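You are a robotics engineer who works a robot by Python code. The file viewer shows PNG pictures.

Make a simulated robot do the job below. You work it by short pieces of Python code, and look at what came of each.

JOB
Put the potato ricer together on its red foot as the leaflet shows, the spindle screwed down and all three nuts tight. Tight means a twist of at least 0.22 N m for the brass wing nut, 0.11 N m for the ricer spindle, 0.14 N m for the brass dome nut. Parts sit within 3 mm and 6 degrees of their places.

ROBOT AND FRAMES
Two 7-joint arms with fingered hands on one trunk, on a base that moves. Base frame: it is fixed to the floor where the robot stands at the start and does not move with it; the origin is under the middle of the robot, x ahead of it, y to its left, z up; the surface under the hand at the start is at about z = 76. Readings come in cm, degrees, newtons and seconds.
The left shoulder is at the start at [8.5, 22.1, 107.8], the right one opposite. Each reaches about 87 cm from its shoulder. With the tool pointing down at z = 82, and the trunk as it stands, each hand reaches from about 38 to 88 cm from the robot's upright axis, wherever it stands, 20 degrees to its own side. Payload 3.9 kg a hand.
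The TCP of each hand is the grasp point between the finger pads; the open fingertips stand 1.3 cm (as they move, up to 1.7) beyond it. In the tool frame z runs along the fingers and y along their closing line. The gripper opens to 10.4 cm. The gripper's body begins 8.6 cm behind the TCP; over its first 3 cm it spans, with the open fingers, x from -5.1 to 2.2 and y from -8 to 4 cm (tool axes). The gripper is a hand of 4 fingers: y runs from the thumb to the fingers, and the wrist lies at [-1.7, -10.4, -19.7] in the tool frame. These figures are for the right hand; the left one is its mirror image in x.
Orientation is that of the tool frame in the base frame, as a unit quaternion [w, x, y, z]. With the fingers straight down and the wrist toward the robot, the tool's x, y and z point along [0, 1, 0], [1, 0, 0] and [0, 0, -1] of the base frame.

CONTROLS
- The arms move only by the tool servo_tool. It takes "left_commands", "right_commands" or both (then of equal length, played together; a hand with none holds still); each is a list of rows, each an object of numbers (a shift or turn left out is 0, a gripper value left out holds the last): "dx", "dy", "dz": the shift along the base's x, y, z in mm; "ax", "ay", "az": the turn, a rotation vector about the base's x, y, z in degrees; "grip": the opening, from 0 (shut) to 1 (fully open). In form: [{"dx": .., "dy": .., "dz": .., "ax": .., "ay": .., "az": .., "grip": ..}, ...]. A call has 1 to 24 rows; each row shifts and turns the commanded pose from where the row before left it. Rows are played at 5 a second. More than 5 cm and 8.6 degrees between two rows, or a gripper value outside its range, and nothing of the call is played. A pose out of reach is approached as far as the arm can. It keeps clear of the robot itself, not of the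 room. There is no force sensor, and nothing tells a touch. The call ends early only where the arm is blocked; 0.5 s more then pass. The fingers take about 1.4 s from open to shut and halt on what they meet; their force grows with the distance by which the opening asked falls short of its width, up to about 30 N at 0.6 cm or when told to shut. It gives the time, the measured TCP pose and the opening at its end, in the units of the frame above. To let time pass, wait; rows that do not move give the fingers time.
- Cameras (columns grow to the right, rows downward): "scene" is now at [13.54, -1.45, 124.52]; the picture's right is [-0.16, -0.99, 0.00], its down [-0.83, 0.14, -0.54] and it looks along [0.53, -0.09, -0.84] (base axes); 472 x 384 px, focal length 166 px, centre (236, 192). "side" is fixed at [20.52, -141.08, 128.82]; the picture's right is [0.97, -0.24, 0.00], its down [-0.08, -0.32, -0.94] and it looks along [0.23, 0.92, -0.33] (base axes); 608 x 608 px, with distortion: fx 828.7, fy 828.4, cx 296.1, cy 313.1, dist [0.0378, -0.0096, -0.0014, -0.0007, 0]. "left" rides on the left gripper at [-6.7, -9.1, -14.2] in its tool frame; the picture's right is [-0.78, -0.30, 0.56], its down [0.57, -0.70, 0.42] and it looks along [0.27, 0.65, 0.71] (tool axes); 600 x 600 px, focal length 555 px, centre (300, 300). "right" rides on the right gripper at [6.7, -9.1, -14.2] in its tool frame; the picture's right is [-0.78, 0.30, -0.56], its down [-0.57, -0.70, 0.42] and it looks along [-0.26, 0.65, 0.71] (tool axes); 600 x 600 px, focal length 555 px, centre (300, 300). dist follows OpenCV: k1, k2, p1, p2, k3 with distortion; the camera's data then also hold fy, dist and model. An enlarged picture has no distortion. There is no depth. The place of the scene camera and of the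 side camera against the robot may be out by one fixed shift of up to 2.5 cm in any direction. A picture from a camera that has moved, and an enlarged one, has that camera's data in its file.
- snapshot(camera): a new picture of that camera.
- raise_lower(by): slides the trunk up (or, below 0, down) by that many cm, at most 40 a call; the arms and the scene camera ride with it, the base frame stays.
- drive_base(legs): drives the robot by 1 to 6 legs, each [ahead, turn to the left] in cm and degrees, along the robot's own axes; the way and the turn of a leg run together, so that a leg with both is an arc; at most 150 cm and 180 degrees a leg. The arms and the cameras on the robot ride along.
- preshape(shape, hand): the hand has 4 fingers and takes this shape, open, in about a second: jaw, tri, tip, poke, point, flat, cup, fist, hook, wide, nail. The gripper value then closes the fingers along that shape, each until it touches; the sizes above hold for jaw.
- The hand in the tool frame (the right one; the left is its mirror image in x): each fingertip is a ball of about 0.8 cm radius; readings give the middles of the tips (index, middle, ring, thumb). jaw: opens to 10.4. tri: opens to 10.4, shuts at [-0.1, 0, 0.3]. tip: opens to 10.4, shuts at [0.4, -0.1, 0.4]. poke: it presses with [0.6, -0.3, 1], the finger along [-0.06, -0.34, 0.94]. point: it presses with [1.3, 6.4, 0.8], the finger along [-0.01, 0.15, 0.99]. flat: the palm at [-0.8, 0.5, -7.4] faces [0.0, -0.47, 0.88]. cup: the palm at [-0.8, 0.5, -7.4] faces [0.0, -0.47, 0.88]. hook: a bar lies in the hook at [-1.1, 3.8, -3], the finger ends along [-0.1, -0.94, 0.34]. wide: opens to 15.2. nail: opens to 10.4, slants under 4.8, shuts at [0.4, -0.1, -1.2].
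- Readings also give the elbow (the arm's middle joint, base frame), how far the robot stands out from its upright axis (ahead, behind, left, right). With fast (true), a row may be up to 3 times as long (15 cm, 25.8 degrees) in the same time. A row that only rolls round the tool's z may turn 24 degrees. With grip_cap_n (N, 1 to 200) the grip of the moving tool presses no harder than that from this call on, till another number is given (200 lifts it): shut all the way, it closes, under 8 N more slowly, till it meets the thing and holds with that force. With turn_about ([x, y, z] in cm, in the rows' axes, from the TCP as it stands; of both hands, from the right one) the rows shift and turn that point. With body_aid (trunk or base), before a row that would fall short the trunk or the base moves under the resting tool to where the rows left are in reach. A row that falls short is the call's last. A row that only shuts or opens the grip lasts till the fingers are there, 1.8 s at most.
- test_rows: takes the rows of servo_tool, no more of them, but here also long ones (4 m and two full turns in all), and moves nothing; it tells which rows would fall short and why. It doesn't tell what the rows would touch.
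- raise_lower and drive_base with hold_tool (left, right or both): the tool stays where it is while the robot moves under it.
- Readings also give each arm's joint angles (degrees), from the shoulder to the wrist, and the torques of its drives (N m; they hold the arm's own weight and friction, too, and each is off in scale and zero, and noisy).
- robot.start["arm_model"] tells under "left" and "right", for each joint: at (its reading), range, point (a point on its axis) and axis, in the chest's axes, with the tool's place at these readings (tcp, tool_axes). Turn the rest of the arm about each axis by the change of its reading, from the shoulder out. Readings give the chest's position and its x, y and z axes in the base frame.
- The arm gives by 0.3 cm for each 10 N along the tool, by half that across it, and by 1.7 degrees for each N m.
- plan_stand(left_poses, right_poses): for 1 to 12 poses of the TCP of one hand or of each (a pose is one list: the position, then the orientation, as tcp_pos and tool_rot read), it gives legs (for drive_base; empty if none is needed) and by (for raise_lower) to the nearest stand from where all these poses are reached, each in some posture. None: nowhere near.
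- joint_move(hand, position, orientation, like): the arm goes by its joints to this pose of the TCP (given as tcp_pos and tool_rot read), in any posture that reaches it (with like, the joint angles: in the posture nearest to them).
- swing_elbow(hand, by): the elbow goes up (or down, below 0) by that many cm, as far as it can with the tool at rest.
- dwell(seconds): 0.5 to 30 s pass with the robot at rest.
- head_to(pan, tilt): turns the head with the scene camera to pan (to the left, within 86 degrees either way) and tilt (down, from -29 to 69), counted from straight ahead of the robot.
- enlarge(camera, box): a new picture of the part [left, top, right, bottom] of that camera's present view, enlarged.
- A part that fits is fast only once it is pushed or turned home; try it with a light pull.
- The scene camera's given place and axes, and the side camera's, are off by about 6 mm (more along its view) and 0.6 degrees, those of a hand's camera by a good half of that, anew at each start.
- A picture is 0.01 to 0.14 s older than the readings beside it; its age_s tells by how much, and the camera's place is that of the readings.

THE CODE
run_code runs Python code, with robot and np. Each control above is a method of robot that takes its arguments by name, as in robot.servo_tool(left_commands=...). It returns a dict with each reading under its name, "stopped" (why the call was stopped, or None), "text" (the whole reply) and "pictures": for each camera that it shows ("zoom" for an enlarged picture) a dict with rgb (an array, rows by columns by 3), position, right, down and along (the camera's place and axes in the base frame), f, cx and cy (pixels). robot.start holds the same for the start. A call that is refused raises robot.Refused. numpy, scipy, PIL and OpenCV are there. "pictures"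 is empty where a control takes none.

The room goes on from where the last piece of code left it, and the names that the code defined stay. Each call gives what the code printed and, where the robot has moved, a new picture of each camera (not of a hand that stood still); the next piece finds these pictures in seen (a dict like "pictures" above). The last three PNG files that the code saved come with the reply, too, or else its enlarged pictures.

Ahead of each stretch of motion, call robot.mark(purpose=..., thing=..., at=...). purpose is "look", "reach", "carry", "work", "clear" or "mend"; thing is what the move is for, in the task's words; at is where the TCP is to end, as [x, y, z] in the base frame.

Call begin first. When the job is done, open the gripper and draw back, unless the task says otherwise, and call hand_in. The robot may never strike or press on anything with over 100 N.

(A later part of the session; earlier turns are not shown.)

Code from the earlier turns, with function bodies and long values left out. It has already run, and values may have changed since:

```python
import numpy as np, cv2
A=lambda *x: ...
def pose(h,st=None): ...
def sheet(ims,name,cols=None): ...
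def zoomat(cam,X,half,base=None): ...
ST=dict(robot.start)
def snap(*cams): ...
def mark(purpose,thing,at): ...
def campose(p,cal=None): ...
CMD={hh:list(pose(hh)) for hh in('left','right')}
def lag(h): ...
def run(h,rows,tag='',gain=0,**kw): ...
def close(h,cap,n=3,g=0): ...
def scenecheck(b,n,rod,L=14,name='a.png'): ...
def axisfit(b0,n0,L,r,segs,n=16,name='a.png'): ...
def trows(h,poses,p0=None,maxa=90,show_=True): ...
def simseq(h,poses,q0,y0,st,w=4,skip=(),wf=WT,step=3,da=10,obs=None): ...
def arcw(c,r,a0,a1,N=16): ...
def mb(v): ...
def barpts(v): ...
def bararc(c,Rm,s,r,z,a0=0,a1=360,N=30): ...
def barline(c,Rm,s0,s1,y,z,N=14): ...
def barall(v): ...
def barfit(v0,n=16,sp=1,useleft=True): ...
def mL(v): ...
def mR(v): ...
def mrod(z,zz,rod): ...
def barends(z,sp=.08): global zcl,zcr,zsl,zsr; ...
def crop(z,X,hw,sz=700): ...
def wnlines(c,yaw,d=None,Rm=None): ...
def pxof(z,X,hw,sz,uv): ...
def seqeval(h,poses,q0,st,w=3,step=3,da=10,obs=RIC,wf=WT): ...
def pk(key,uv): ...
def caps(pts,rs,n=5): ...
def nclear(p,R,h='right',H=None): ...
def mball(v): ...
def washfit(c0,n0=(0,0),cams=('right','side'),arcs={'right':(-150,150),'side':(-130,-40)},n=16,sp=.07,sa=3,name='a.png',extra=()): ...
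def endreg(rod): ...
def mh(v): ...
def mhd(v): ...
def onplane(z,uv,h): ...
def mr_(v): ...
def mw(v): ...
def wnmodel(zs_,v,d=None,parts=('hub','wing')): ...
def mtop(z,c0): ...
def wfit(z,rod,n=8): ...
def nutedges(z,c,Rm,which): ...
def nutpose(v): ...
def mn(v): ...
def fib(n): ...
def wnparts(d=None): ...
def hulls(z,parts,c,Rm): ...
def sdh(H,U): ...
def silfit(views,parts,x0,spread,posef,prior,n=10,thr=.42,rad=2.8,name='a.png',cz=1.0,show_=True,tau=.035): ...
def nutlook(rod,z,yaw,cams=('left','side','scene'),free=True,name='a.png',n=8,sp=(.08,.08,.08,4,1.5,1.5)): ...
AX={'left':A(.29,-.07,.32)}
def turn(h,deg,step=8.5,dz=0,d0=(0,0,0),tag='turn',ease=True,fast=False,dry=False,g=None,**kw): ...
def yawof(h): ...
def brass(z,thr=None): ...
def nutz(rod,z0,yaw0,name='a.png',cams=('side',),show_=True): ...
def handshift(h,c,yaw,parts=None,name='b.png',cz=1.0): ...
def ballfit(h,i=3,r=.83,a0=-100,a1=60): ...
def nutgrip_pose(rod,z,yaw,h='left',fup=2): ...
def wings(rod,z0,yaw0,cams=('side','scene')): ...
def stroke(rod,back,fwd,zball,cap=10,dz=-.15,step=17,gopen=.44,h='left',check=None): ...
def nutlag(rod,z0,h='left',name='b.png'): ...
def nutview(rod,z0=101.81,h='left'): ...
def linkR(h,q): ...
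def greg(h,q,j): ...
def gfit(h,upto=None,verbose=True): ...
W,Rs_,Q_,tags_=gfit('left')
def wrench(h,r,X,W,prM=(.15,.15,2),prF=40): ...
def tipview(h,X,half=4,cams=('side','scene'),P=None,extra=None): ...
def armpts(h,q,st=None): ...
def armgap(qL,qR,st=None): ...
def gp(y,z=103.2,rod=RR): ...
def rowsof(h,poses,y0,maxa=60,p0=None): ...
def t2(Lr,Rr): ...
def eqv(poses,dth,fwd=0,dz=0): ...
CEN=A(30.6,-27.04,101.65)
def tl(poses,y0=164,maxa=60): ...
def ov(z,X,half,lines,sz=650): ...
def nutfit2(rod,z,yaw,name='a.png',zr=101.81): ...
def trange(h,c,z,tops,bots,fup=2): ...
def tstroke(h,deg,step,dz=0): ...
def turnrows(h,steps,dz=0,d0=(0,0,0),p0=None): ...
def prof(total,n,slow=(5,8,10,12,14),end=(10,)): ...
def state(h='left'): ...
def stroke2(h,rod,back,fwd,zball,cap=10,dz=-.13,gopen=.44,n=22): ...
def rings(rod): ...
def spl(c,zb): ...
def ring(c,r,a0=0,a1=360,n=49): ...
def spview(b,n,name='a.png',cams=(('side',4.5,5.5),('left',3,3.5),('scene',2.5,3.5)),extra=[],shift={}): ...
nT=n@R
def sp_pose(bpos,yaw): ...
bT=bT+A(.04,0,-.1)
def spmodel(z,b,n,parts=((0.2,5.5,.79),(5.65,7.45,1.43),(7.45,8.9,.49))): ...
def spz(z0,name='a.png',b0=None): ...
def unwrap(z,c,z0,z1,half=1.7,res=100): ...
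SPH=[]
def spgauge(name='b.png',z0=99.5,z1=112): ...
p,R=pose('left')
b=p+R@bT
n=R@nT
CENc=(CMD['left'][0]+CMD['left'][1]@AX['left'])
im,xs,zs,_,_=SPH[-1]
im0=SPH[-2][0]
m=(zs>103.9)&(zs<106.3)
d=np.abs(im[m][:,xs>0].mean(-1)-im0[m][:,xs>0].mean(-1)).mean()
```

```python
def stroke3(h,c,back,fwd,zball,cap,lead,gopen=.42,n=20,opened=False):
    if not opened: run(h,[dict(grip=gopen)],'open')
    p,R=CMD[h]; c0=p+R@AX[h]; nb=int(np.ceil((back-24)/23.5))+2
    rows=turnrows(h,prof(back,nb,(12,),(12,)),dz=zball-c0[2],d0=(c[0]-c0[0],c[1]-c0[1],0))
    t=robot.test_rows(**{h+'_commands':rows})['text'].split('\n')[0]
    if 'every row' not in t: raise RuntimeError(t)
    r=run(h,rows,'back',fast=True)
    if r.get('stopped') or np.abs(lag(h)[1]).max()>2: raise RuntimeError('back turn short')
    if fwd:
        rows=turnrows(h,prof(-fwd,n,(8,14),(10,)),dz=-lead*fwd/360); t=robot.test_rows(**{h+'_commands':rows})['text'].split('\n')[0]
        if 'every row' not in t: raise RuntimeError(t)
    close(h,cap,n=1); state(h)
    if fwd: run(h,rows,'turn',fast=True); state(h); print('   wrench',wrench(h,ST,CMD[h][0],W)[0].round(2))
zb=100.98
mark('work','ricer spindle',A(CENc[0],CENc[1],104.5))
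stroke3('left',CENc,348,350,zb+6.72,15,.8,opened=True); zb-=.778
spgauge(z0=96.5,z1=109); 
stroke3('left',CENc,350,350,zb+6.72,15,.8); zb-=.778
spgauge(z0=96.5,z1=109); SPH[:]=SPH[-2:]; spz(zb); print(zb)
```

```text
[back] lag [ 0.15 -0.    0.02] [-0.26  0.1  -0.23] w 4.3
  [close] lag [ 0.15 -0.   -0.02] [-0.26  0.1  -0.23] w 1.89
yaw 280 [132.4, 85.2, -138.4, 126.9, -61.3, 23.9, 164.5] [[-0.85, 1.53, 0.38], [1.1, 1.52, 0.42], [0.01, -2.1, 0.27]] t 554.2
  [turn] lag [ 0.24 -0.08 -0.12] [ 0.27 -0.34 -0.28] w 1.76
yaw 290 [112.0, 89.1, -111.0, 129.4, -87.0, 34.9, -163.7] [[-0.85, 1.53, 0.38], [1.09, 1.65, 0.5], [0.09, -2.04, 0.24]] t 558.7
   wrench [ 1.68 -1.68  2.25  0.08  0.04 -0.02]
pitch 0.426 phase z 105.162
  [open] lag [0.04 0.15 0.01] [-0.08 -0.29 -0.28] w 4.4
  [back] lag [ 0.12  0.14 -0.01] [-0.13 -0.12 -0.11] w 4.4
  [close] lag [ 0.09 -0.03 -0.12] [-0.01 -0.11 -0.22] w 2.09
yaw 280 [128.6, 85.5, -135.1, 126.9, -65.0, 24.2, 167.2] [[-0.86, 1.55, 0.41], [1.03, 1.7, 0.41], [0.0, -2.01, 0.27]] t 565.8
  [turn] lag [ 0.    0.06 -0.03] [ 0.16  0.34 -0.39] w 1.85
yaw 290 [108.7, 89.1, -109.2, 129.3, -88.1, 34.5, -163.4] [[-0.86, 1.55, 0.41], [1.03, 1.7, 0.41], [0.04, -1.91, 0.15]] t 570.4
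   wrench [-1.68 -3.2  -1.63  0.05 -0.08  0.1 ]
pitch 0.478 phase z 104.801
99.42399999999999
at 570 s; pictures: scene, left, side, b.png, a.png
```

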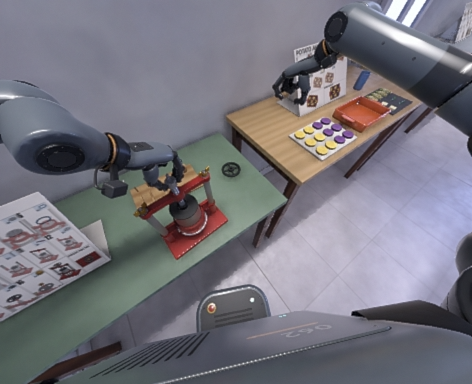

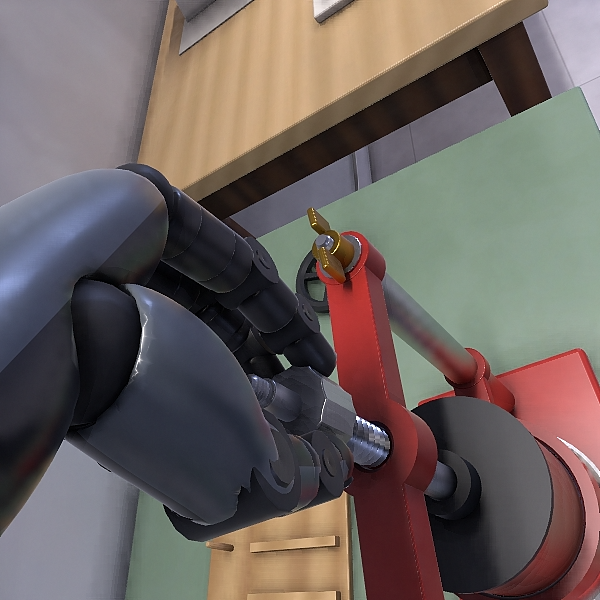

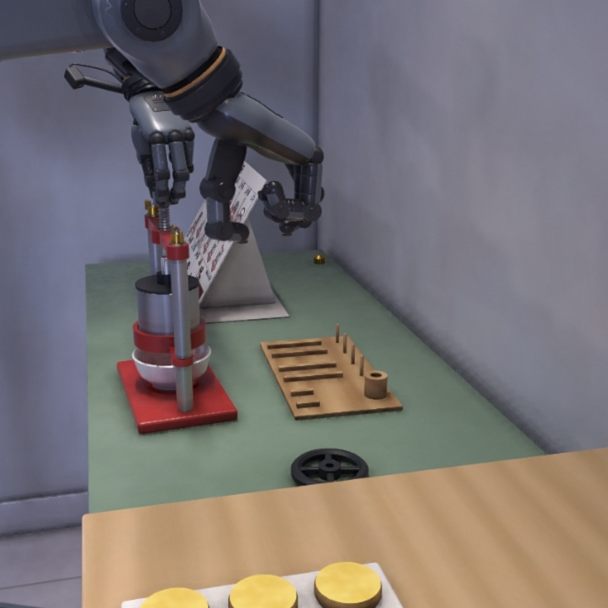

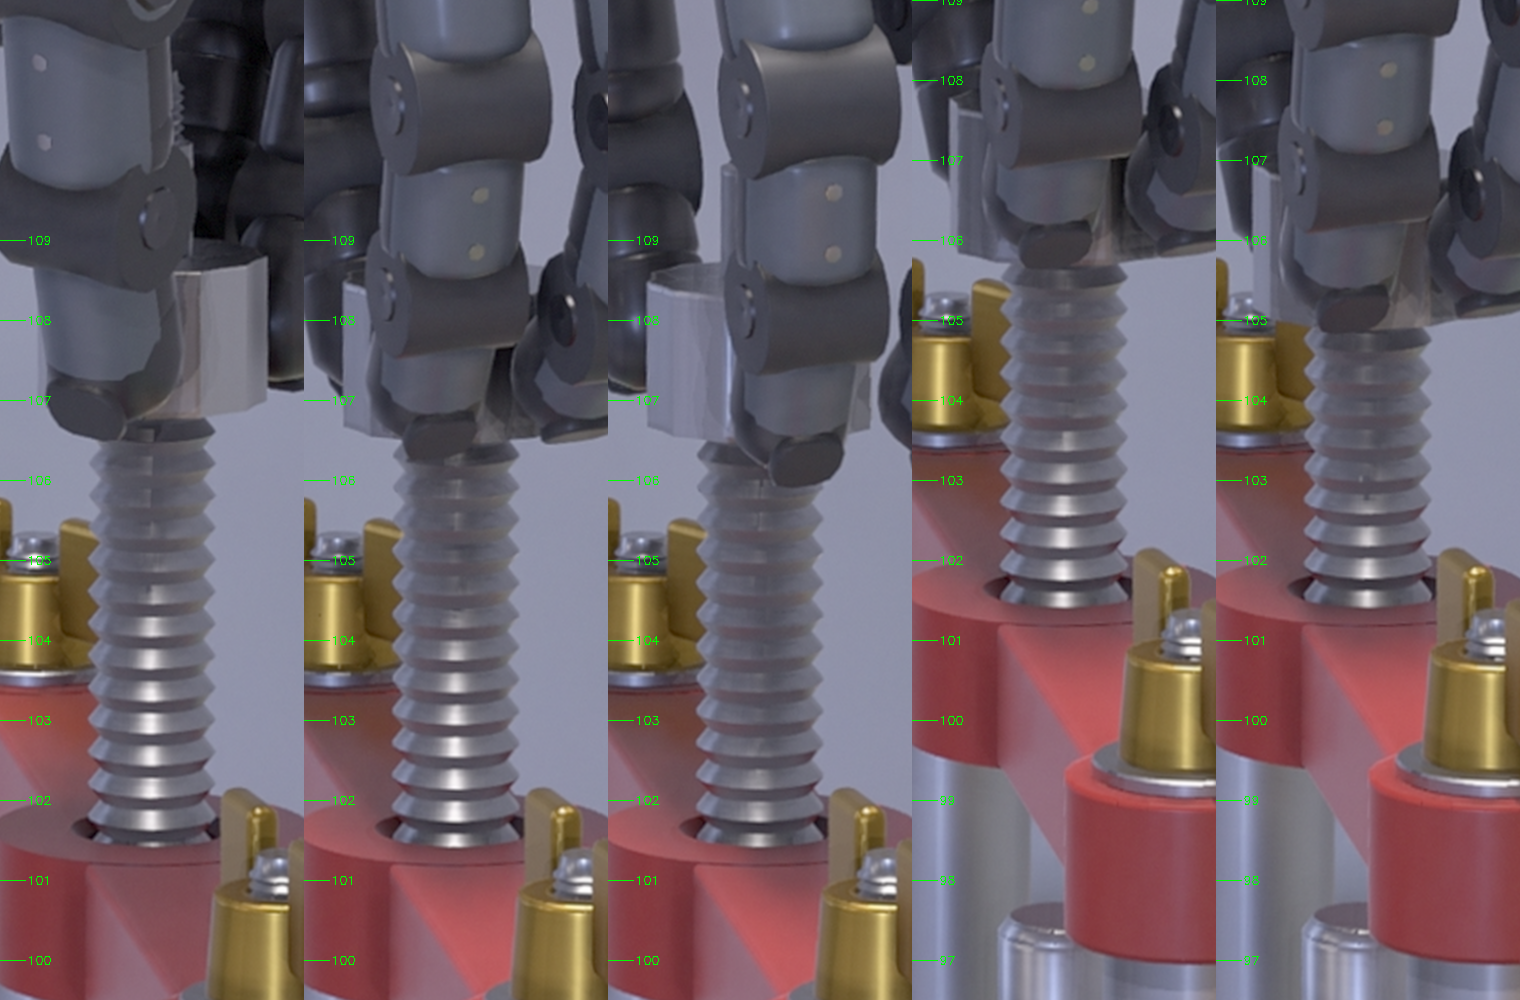

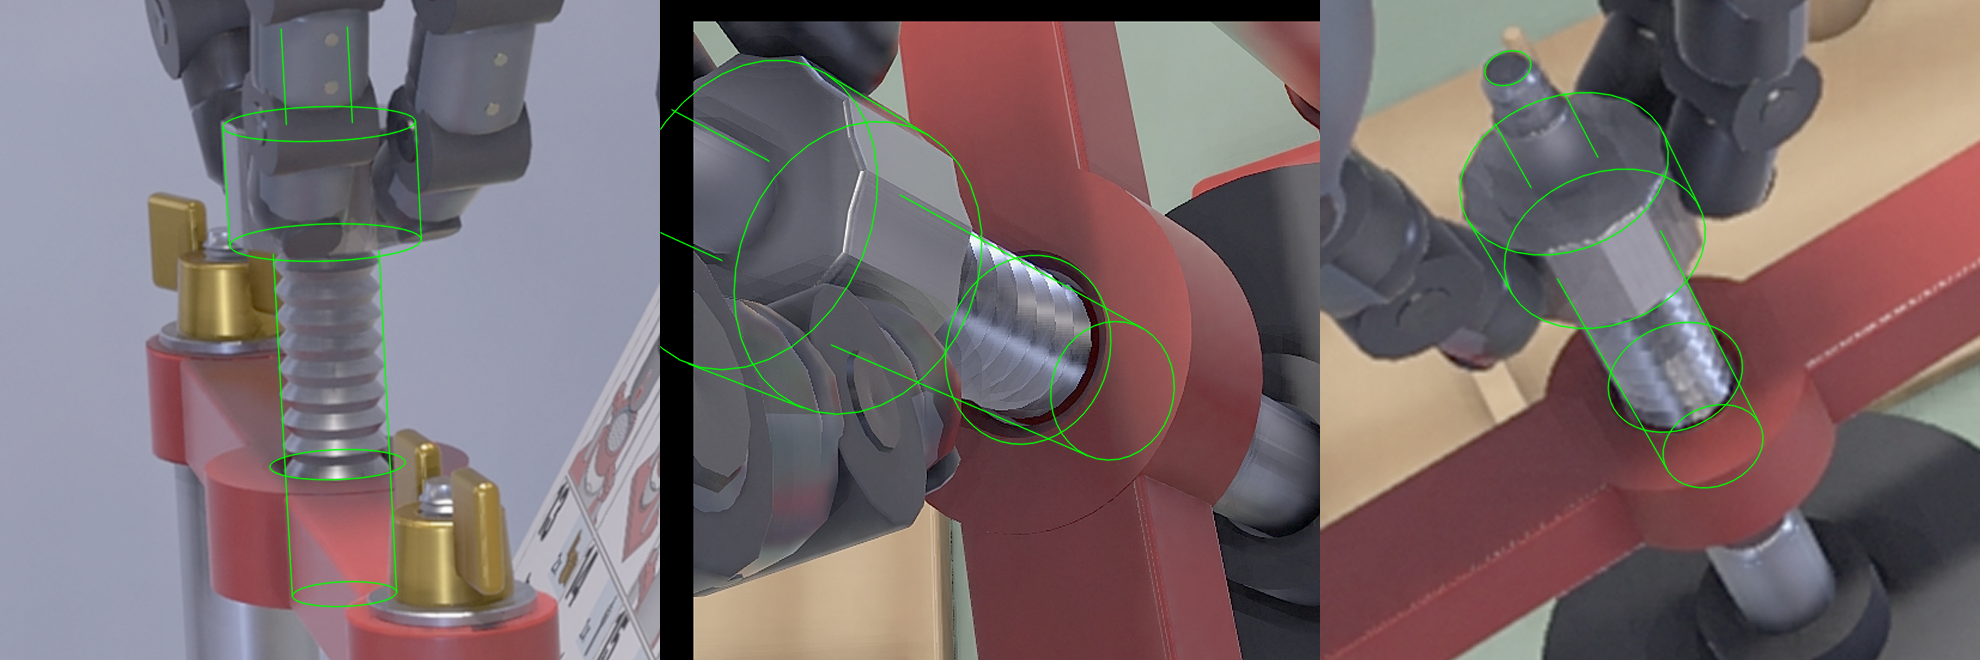

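```python
zb=99.45
stroke3('left',CENc,350,350,zb+6.68,15,.8); zb-=.778
spgauge(z0=96.5,z1=109)
stroke3('left',CENc,350,350,zb+6.68,15,.8); zb-=.778
spgauge(z0=96.5,z1=109); SPH[:]=SPH[-2:]; spz(zb); print(zb)
```

```text
[open] lag [-0.04  0.04 -0.08] [ 0.17  0.22 -0.28] w 4.39
  [back] lag [-0.05  0.1   0.06] [-0.26  0.1  -0.23] w 4.39
  [close] lag [0.1  0.1  0.01] [-0.15  0.22 -0.46] w 2.21
yaw 280 [114.0, 88.8, -119.3, 127.0, -72.5, 28.9, 172.0] [[-0.85, 1.55, 0.43], [1.05, 1.78, 0.3], [0.02, -1.88, 0.27]] t 577.4
  [turn] lag [-0.04  0.03  0.05] [ 0.22 -0.   -0.39] w 1.79
yaw 290 [111.6, 88.0, -113.1, 129.3, -89.2, 32.8, -162.3] [[-0.85, 1.55, 0.43], [1.12, 1.79, 0.42], [0.13, -1.85, 0.33]] t 581.9
   wrench [-1.46 -2.27  0.19  0.05 -0.03  0.05]
pitch 0.500 phase z 105.021
  [open] lag [0.08 0.21 0.17] [-0.03  0.07 -0.4 ] w 4.26
  [back] lag [0.08 0.16 0.14] [ 0.21  0.02 -0.22] w 4.28
  [close] lag [ 0.08  0.09 -0.04] [ 0.1   0.01 -0.45] w 1.86
yaw 280 [116.9, 87.2, -123.3, 126.6, -72.1, 27.1, 171.8] [[-0.81, 1.5, 0.46], [1.12, 1.75, 0.4], [-0.02, -1.95, 0.33]] t 589.0
  [turn] lag [0.01 0.08 0.03] [ 0.31  0.13 -0.39] w 1.65
yaw 290 [110.5, 87.3, -113.2, 129.1, -90.6, 31.9, -161.3] [[-0.81, 1.5, 0.46], [1.14, 1.73, 0.46], [0.09, -1.99, 0.38]] t 593.7
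   wrench [-2.31 -5.21 -0.57  0.05 -0.04  0.12]
pitch 0.500 phase z 104.787
97.89399999999999
at 594 s; pictures: scene, left, side, b.png, a.png
```

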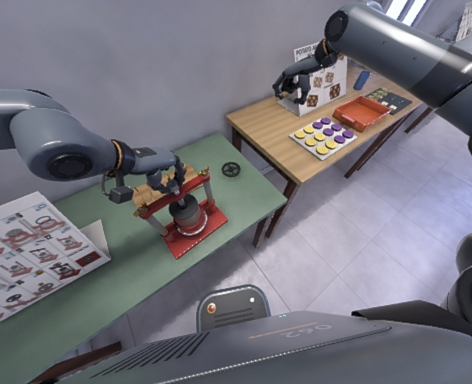

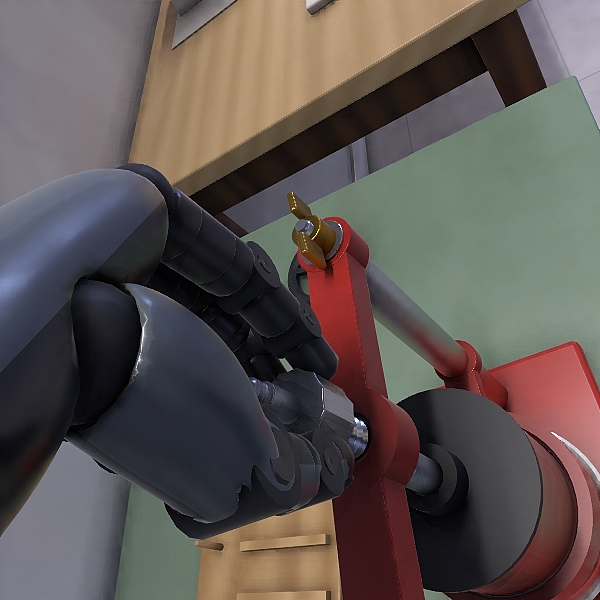

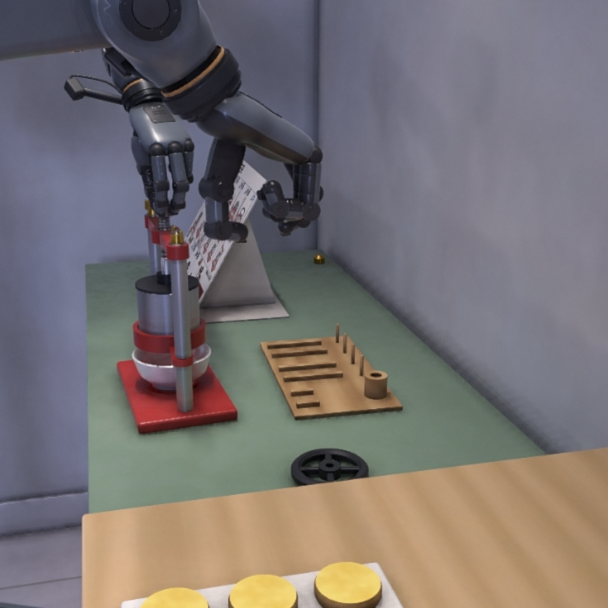

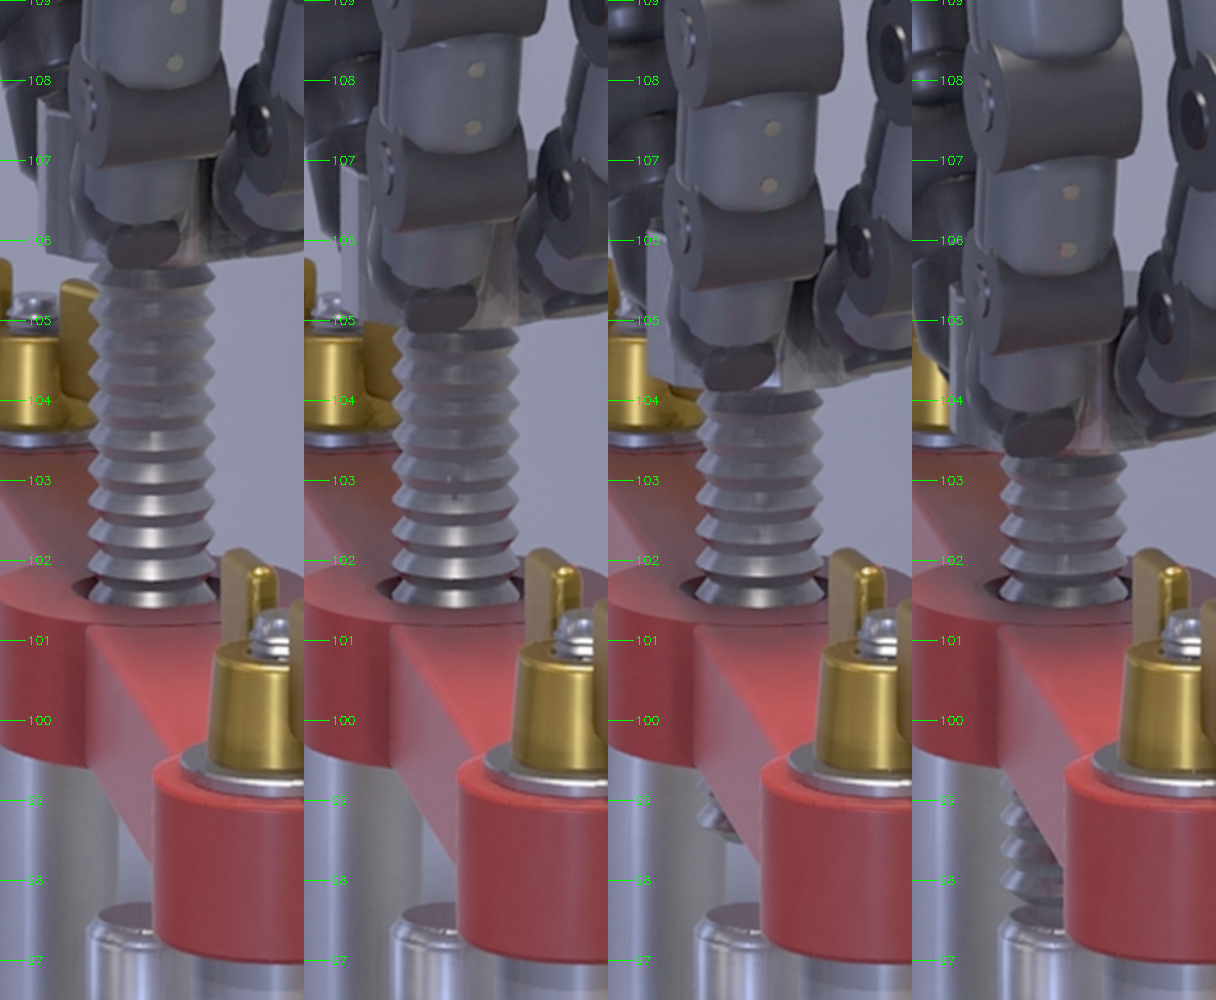

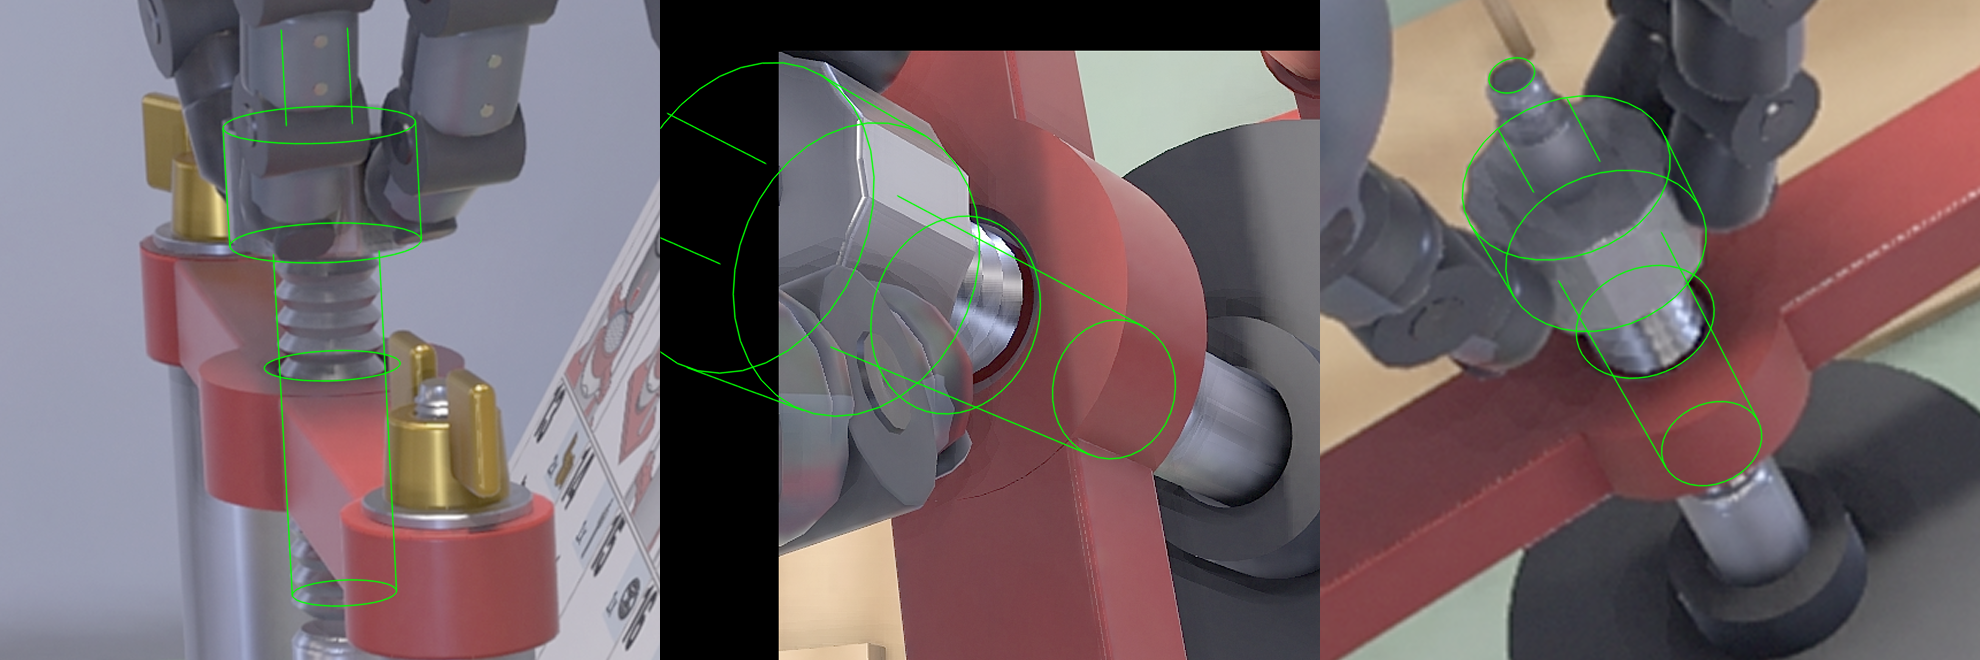

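```python
zb=97.84
def spphase(show=True):
    spgauge(z0=96.5,z1=109); im,xs,zs,_,_=SPH[-1]; g=im.mean(-1); out=[]
    m=(zs>101.85)&(zs<102.95)
    for sel in((xs>.5)&(xs<.85),(xs>-.3)&(xs<.3)):
        w=g[m][:,sel].mean(1); zz=zs[m]; X=np.c_[np.cos(2*np.pi*(zz-102.4)/.4),np.sin(2*np.pi*(zz-102.4)/.4),np.ones(m.sum()),zz-102.4]; b=np.linalg.lstsq(X,w,rcond=None)[0]; out.append(np.arctan2(b[1],b[0])/2/np.pi*.4)
    print('  crest phase',np.round(out,3),'= deg',np.round(np.array(out)/.8*360,0)); return out
spphase()
stroke3('left',CENc,260,125,zb+6.66,25,.8,n=10)
spphase(); SPH[:]=SPH[-2:]; spz(97.56)
```

```text
pitch 0.500 phase z 104.787
  crest phase [ 0.12  -0.066] = deg [ 54. -30.]
  [open] lag [-0.03  0.14 -0.06] [ 0.19  0.11 -0.28] w 4.42
  [back] lag [0.08 0.05 0.11] [ 0.12  0.09 -0.16] w 4.42
  [close] lag [0.07 0.09 0.07] [ 0.05 -0.   -0.41] w 1.78
yaw 190 [100.1, 65.0, -110.3, 98.2, -33.4, 75.0, 65.1] [[-0.81, 1.23, 0.45], [1.11, 1.56, 0.38], [0.03, -2.33, 0.29]] t 600.3
  [turn] lag [ 1.   -0.08 -0.13] [-0.23 -0.09 -0.27] w 1.42
yaw 65 [110.7, 45.6, -105.2, 102.3, -79.2, 101.3, -20.0] [[-0.62, 0.51, 0.07], [1.05, 1.31, 0.25], [-0.79, -1.5, 0.11]] t 602.8
   wrench [15.22 -7.21  1.39 -0.03  0.02  0.17]
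pitch 0.378 phase z 104.898
  crest phase [-0.095  0.191] = deg [-43.  86.]
at 603 s; pictures: scene, right, left, side, b.png, a.png
```

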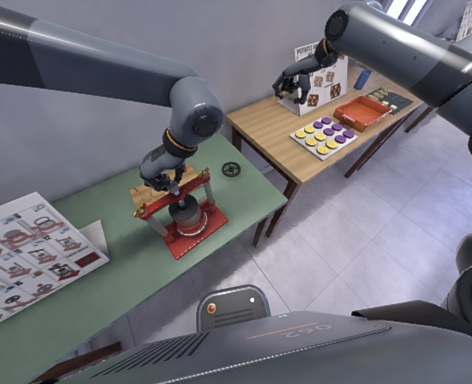

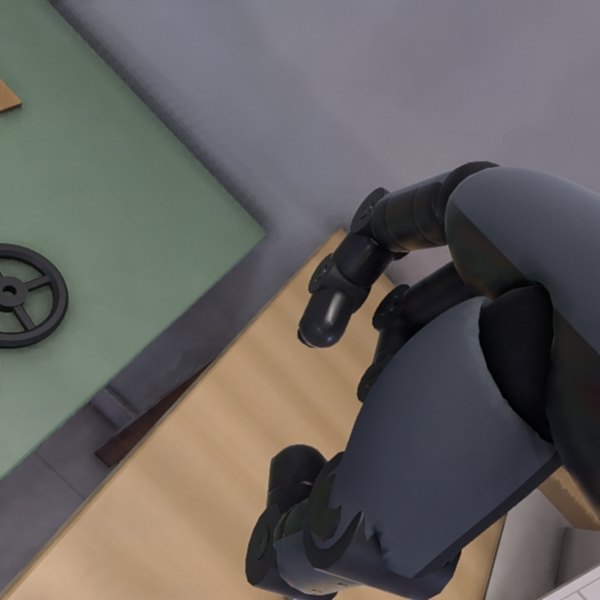

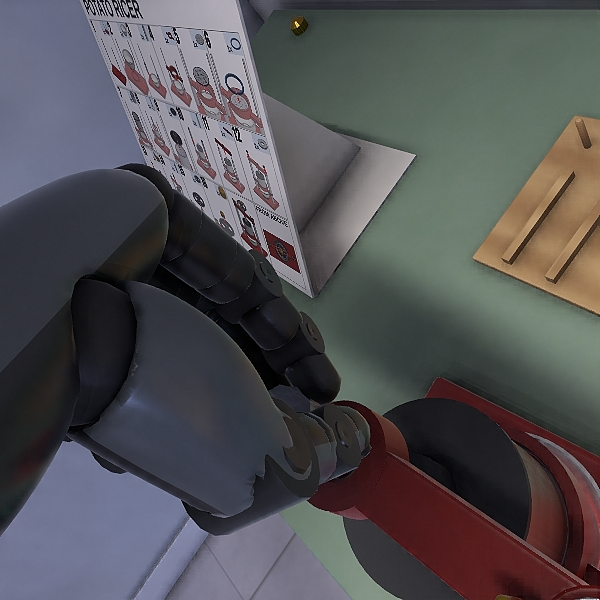

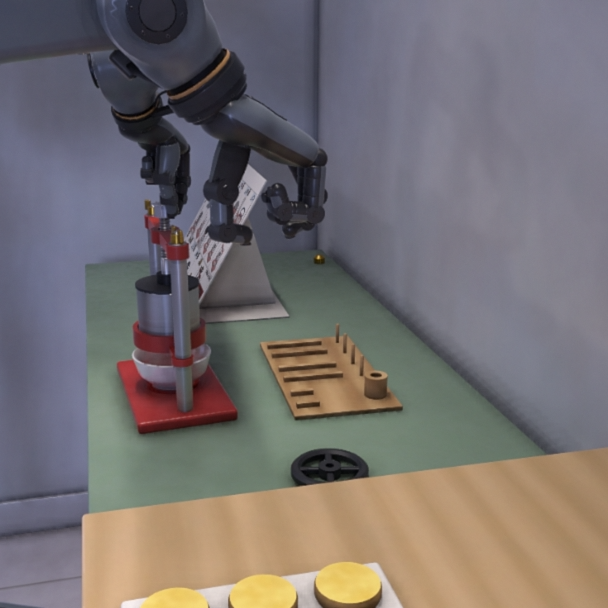

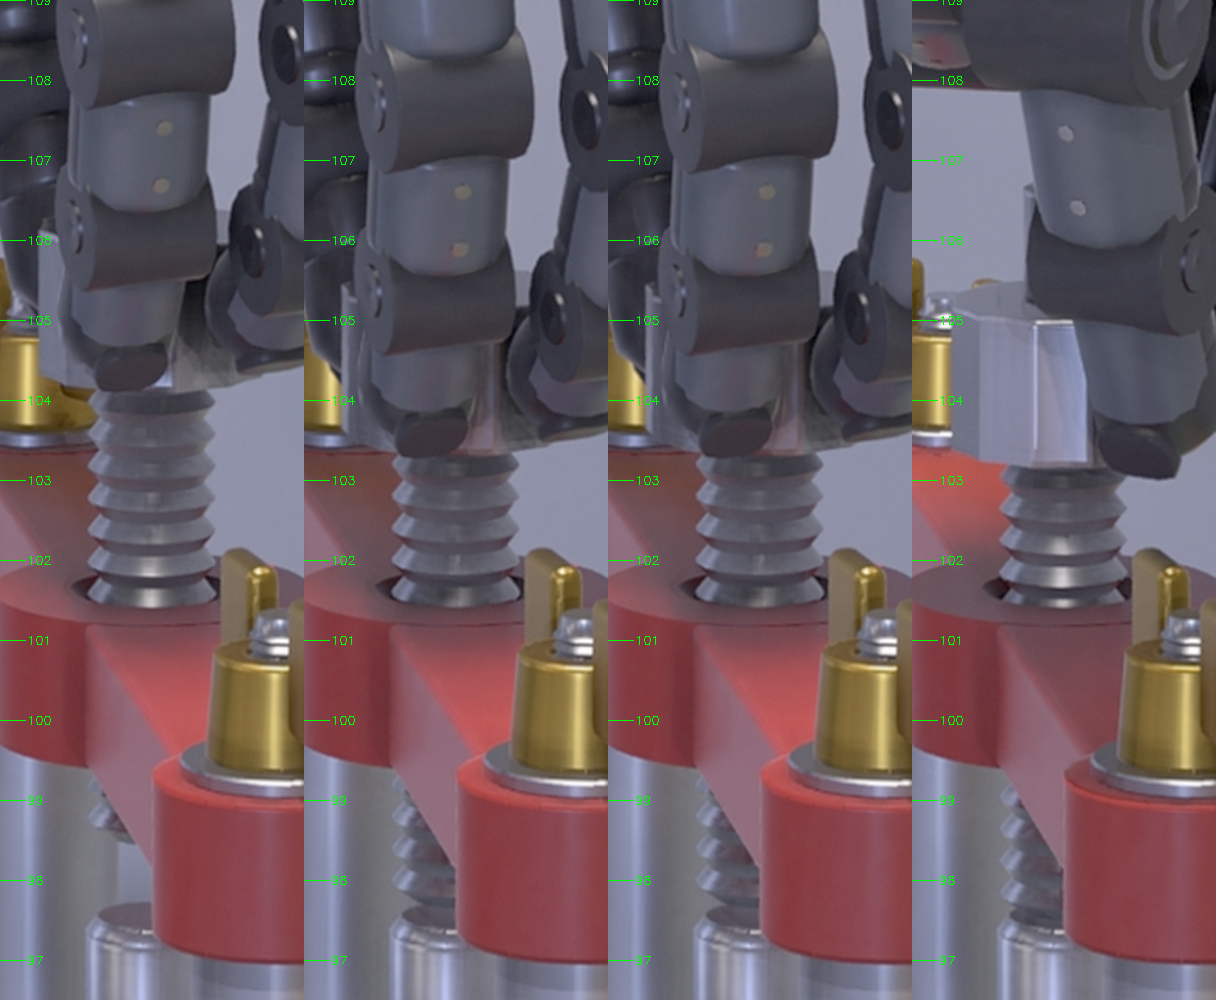

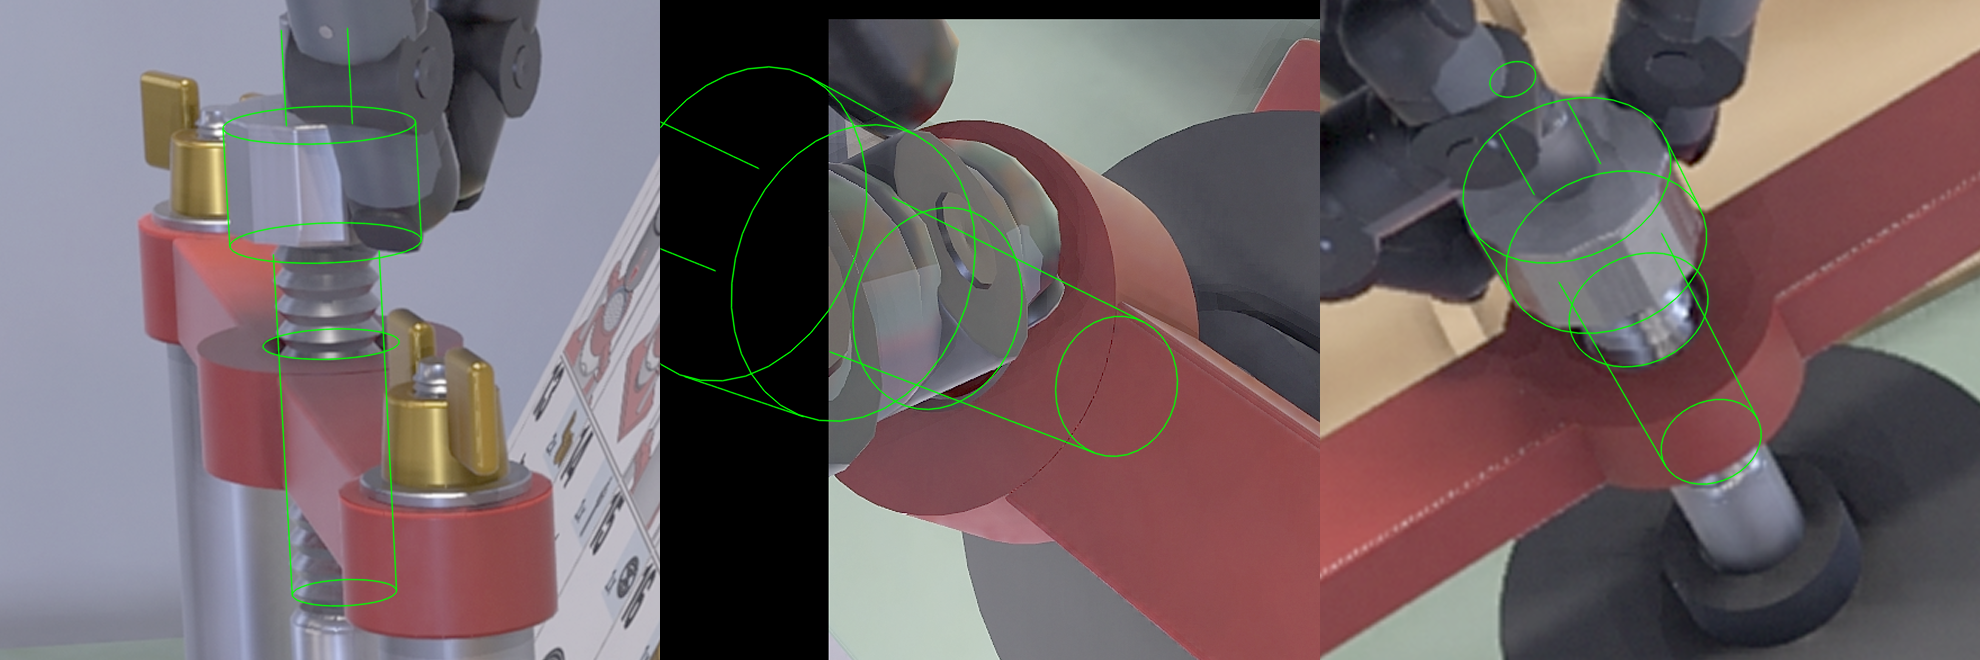

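```python
run('left',[dict(grip=.42)],'open'); state()
spphase(); SPH[:]=SPH[-2:]
snap('left','scene','side','right')
X=A(CEN[0],CEN[1],97.7)
ims=[ov(zoomat('side',X,2),X,1.5,[],660),ov(zoomat('scene',X,2),X,2,[],660)]
X2=A(CEN[0],CEN[1],104.5); ims.append(ov(zoomat('scene',X2,3),X2,3.2,[],660))
sheet(ims,'a.png')
```

```text
[open] lag [ 0.06  0.19 -0.12] [-0.23 -0.09 -0.27] w 4.51
yaw 65 [110.8, 45.6, -105.2, 103.1, -78.9, 101.3, -19.4] [[-0.98, 2.99, 0.37], [1.13, 2.96, 0.46], [-0.04, -3.06, 0.37]] t 604.1
pitch 0.410 phase z 105.052
  crest phase [-0.114  0.199] = deg [-51.  90.]
at 604 s; pictures: scene, left, side, b.png, a.png
```

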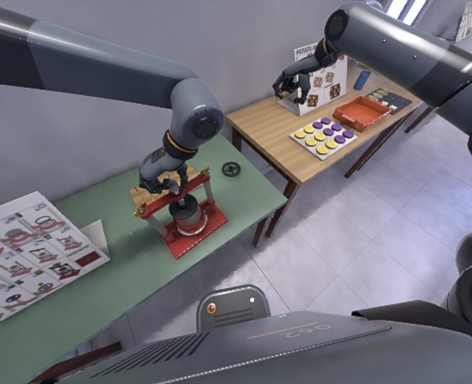

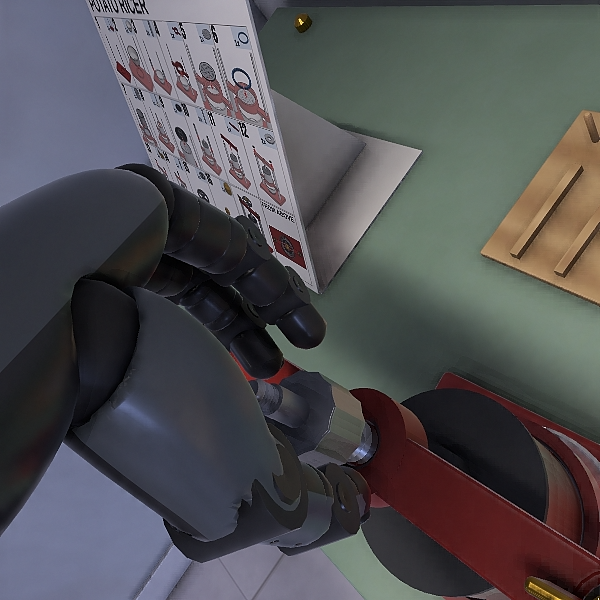

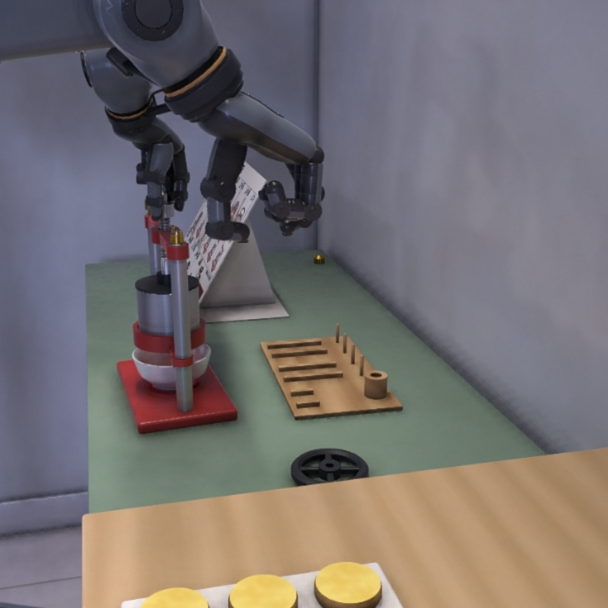

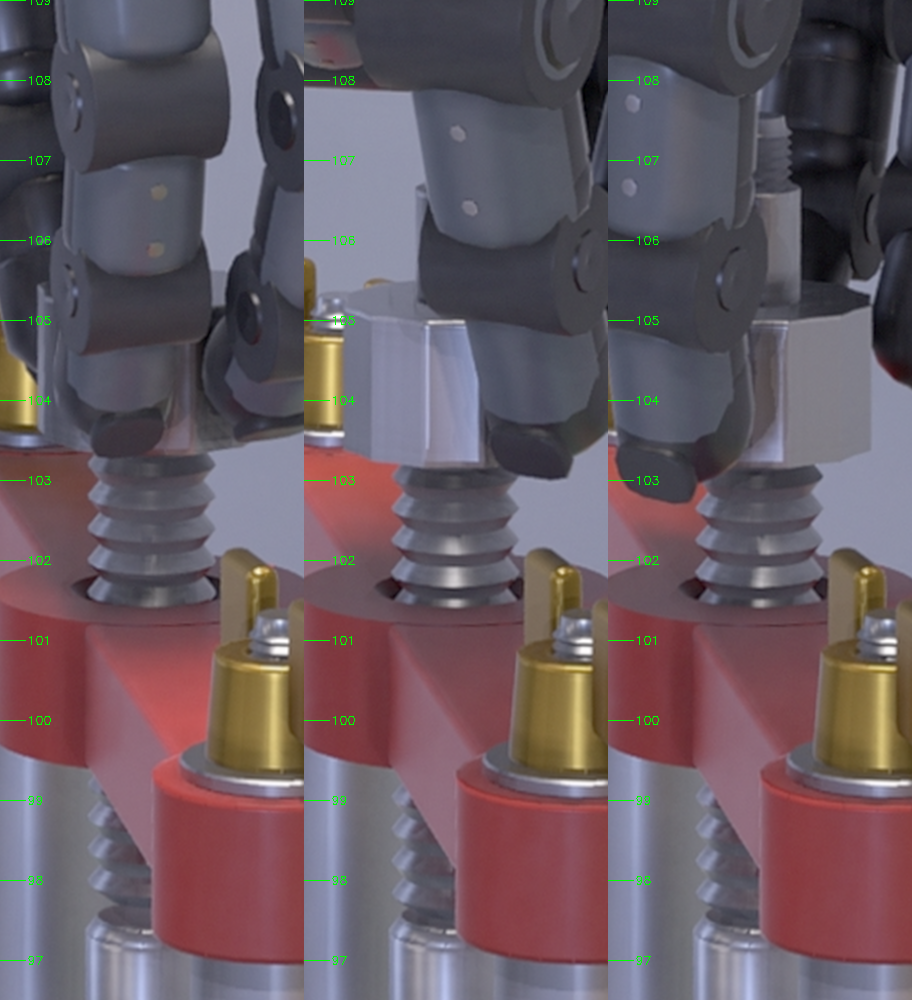

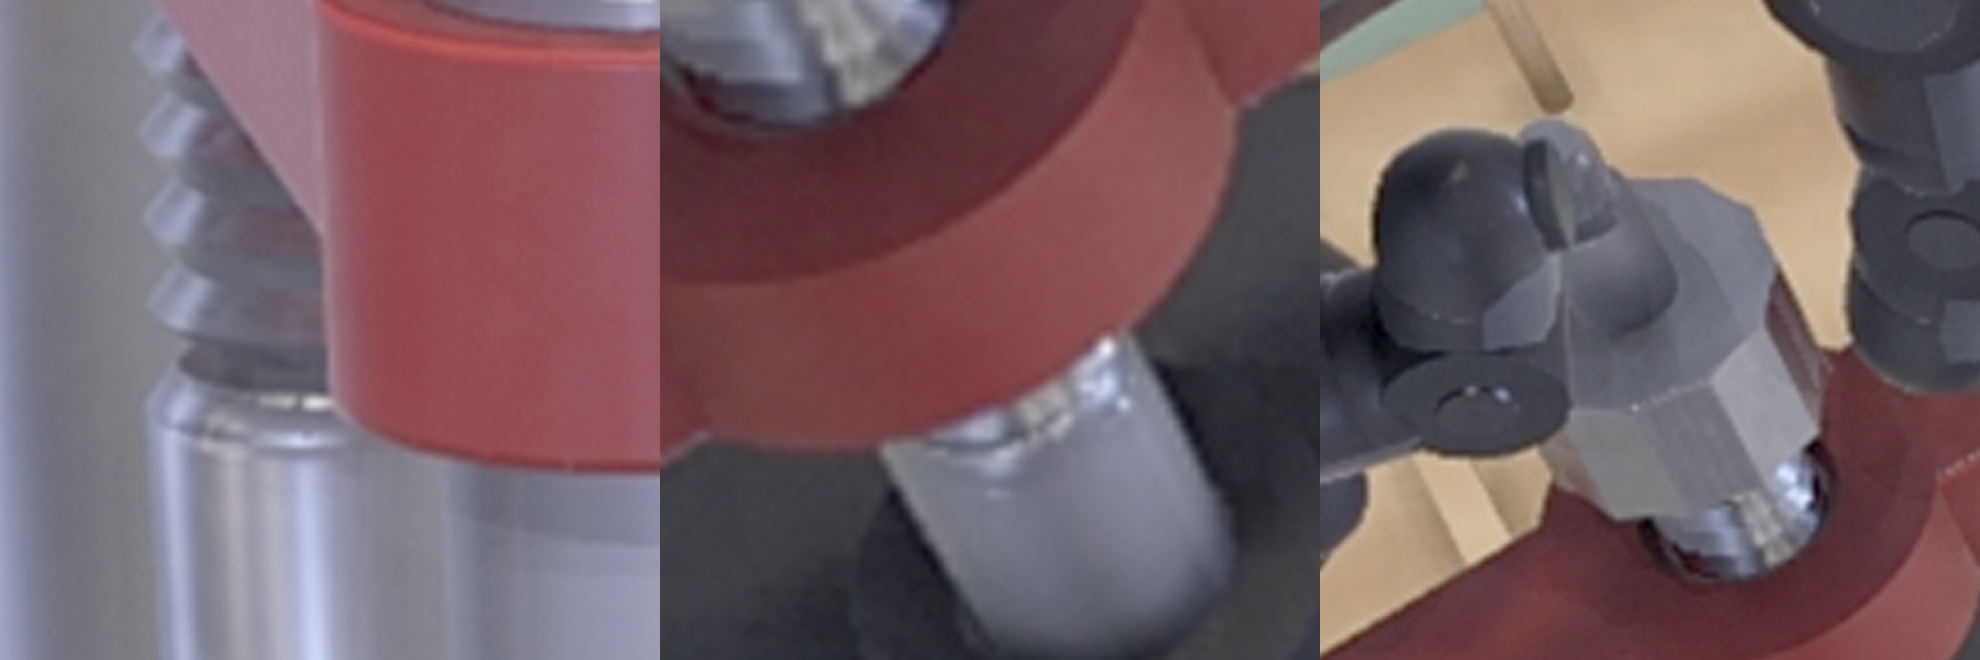

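```python
ZB=97.68
def headlines(z,c,ph,zb,r=1.44,top=7.45,bot=5.65):
    V=[A(c[0]+r*np.cos(np.radians(ph+30*k)),c[1]+r*np.sin(np.radians(ph+30*k)),zb+top) for k in range(13)]; cp=campose(z)[0]; L=[np.array(V)]
    for v in V[:12]:
        if (v[:2]-c[:2])@(cp[:2]-v[:2])>-3: L.append(np.array([v,v-A(0,0,top-bot)]))
    return L+[ring(A(c[0],c[1],zb+top),.49),ring(A(c[0],c[1],zb+9.75),.3)]
def headview(ph,zb=ZB,sh={},name='a.png'):
    X=A(CEN[0],CEN[1],zb+7)
    ims=[]
    for k in('side','left','scene'):
        z=zoomat(k,X,2.8); ims.append(ov(z,X,2.5,[l+sh.get(k,0) for l in headlines(z,CEN,ph,zb)],660))
    sheet(ims,name)
headview(-95+12.4)
p,R=pose('left'); print((A(CEN[0],CEN[1],ZB+6.55)-p)@R)
```

```text
[-0.076 -0.435  0.262]
at 604 s; pictures: a.png
```

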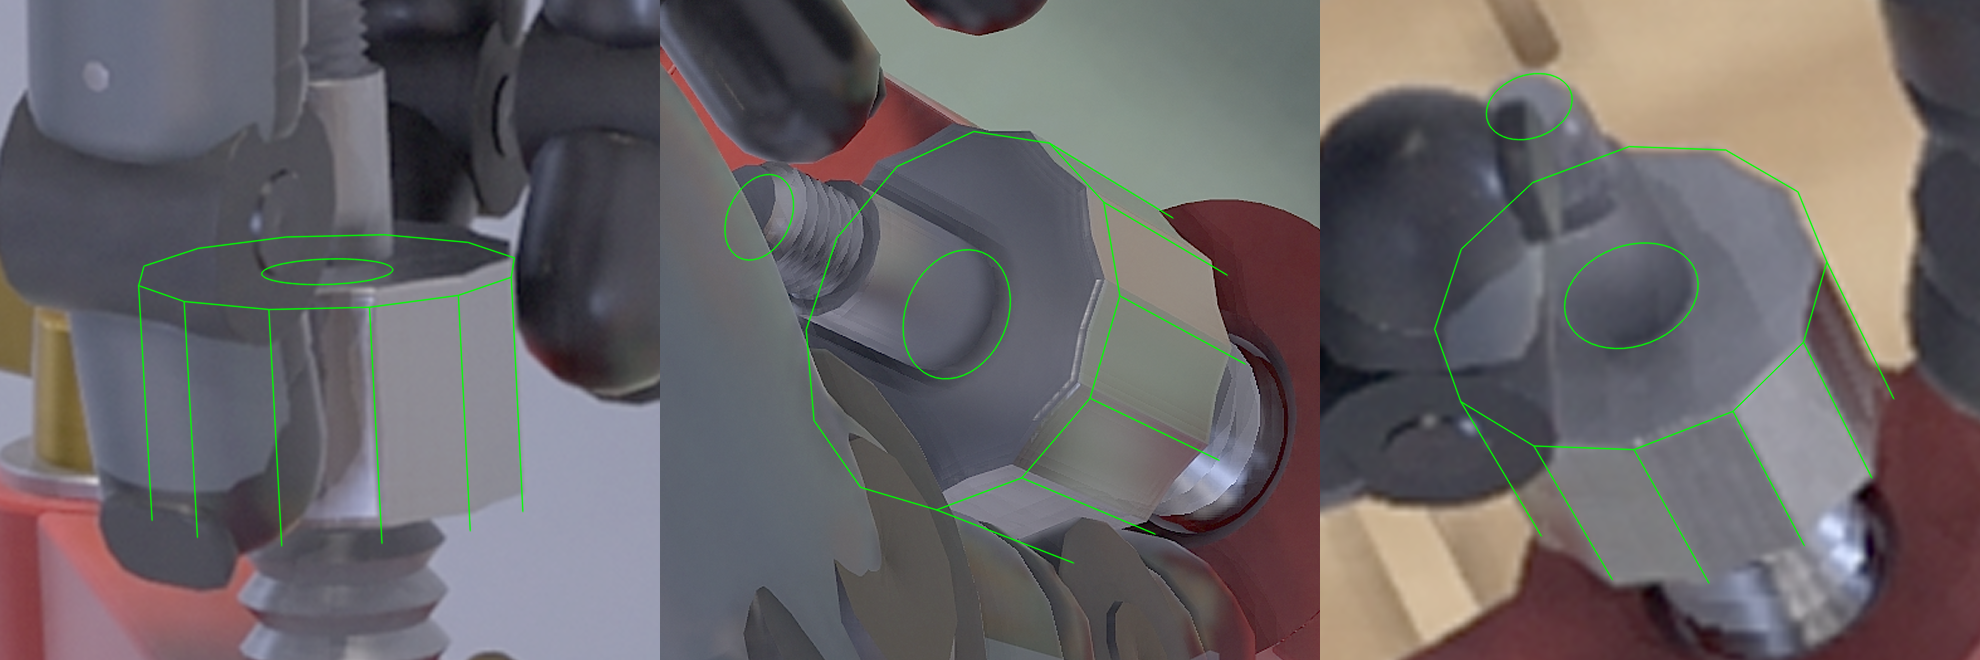

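```python
mark('work','ricer spindle',CMD['left'][0])
R=CMD['left'][1]; d=-.2*R[:,1]
run('left',[dict(dx=d[0]*10,dy=d[1]*10,dz=1.0),dict(grip=0),dict(dx=0)],'close',grip_cap_n=25); state()
AX['left']=A(-.08,-.23,.35)
w0=wrench('left',ST,A(CEN[0],CEN[1],104.3),W)[0]; print(w0.round(2)); 
snap('left','side','scene'); headview(-82.6,97.78,name='c.png')
run('left',turnrows('left',[-4,-6,-6,-6],dz=-.03),'turn'); state()
print(wrench('left',ST,A(CEN[0],CEN[1],104.3),W)[0].round(2))
spphase(); SPH[:]=SPH[-2:]; snap('left','scene'); headview(-82.6,97.78)
```

```text
[close] lag [ 0.2   0.11 -0.06] [-0.23 -0.09 -0.27] w 1.79
yaw 65 [110.9, 45.3, -105.0, 102.8, -78.7, 101.4, -19.3] [[-0.77, 1.56, 0.44], [1.08, 1.39, 0.48], [0.01, -2.16, 0.28]] t 606.2
[ 0.33 -0.63  1.91 -0.07 -0.03 -0.02]
  [turn] lag [-0.1   0.26 -0.03] [0.18 0.17 0.1 ] w 1.65
yaw 43 [113.8, 48.1, -105.2, 111.3, -88.0, 96.3, -33.3] [[-0.75, 1.6, 0.42], [1.08, 1.13, 0.21], [-0.57, -2.04, 0.28]] t 607.5
[-5.44  2.06  3.66 -0.09 -0.03  0.36]
pitch 0.383 phase z 105.070
  crest phase [-0.097  0.191] = deg [-44.  86.]
at 608 s; pictures: scene, left, side, c.png, b.png, a.png
```

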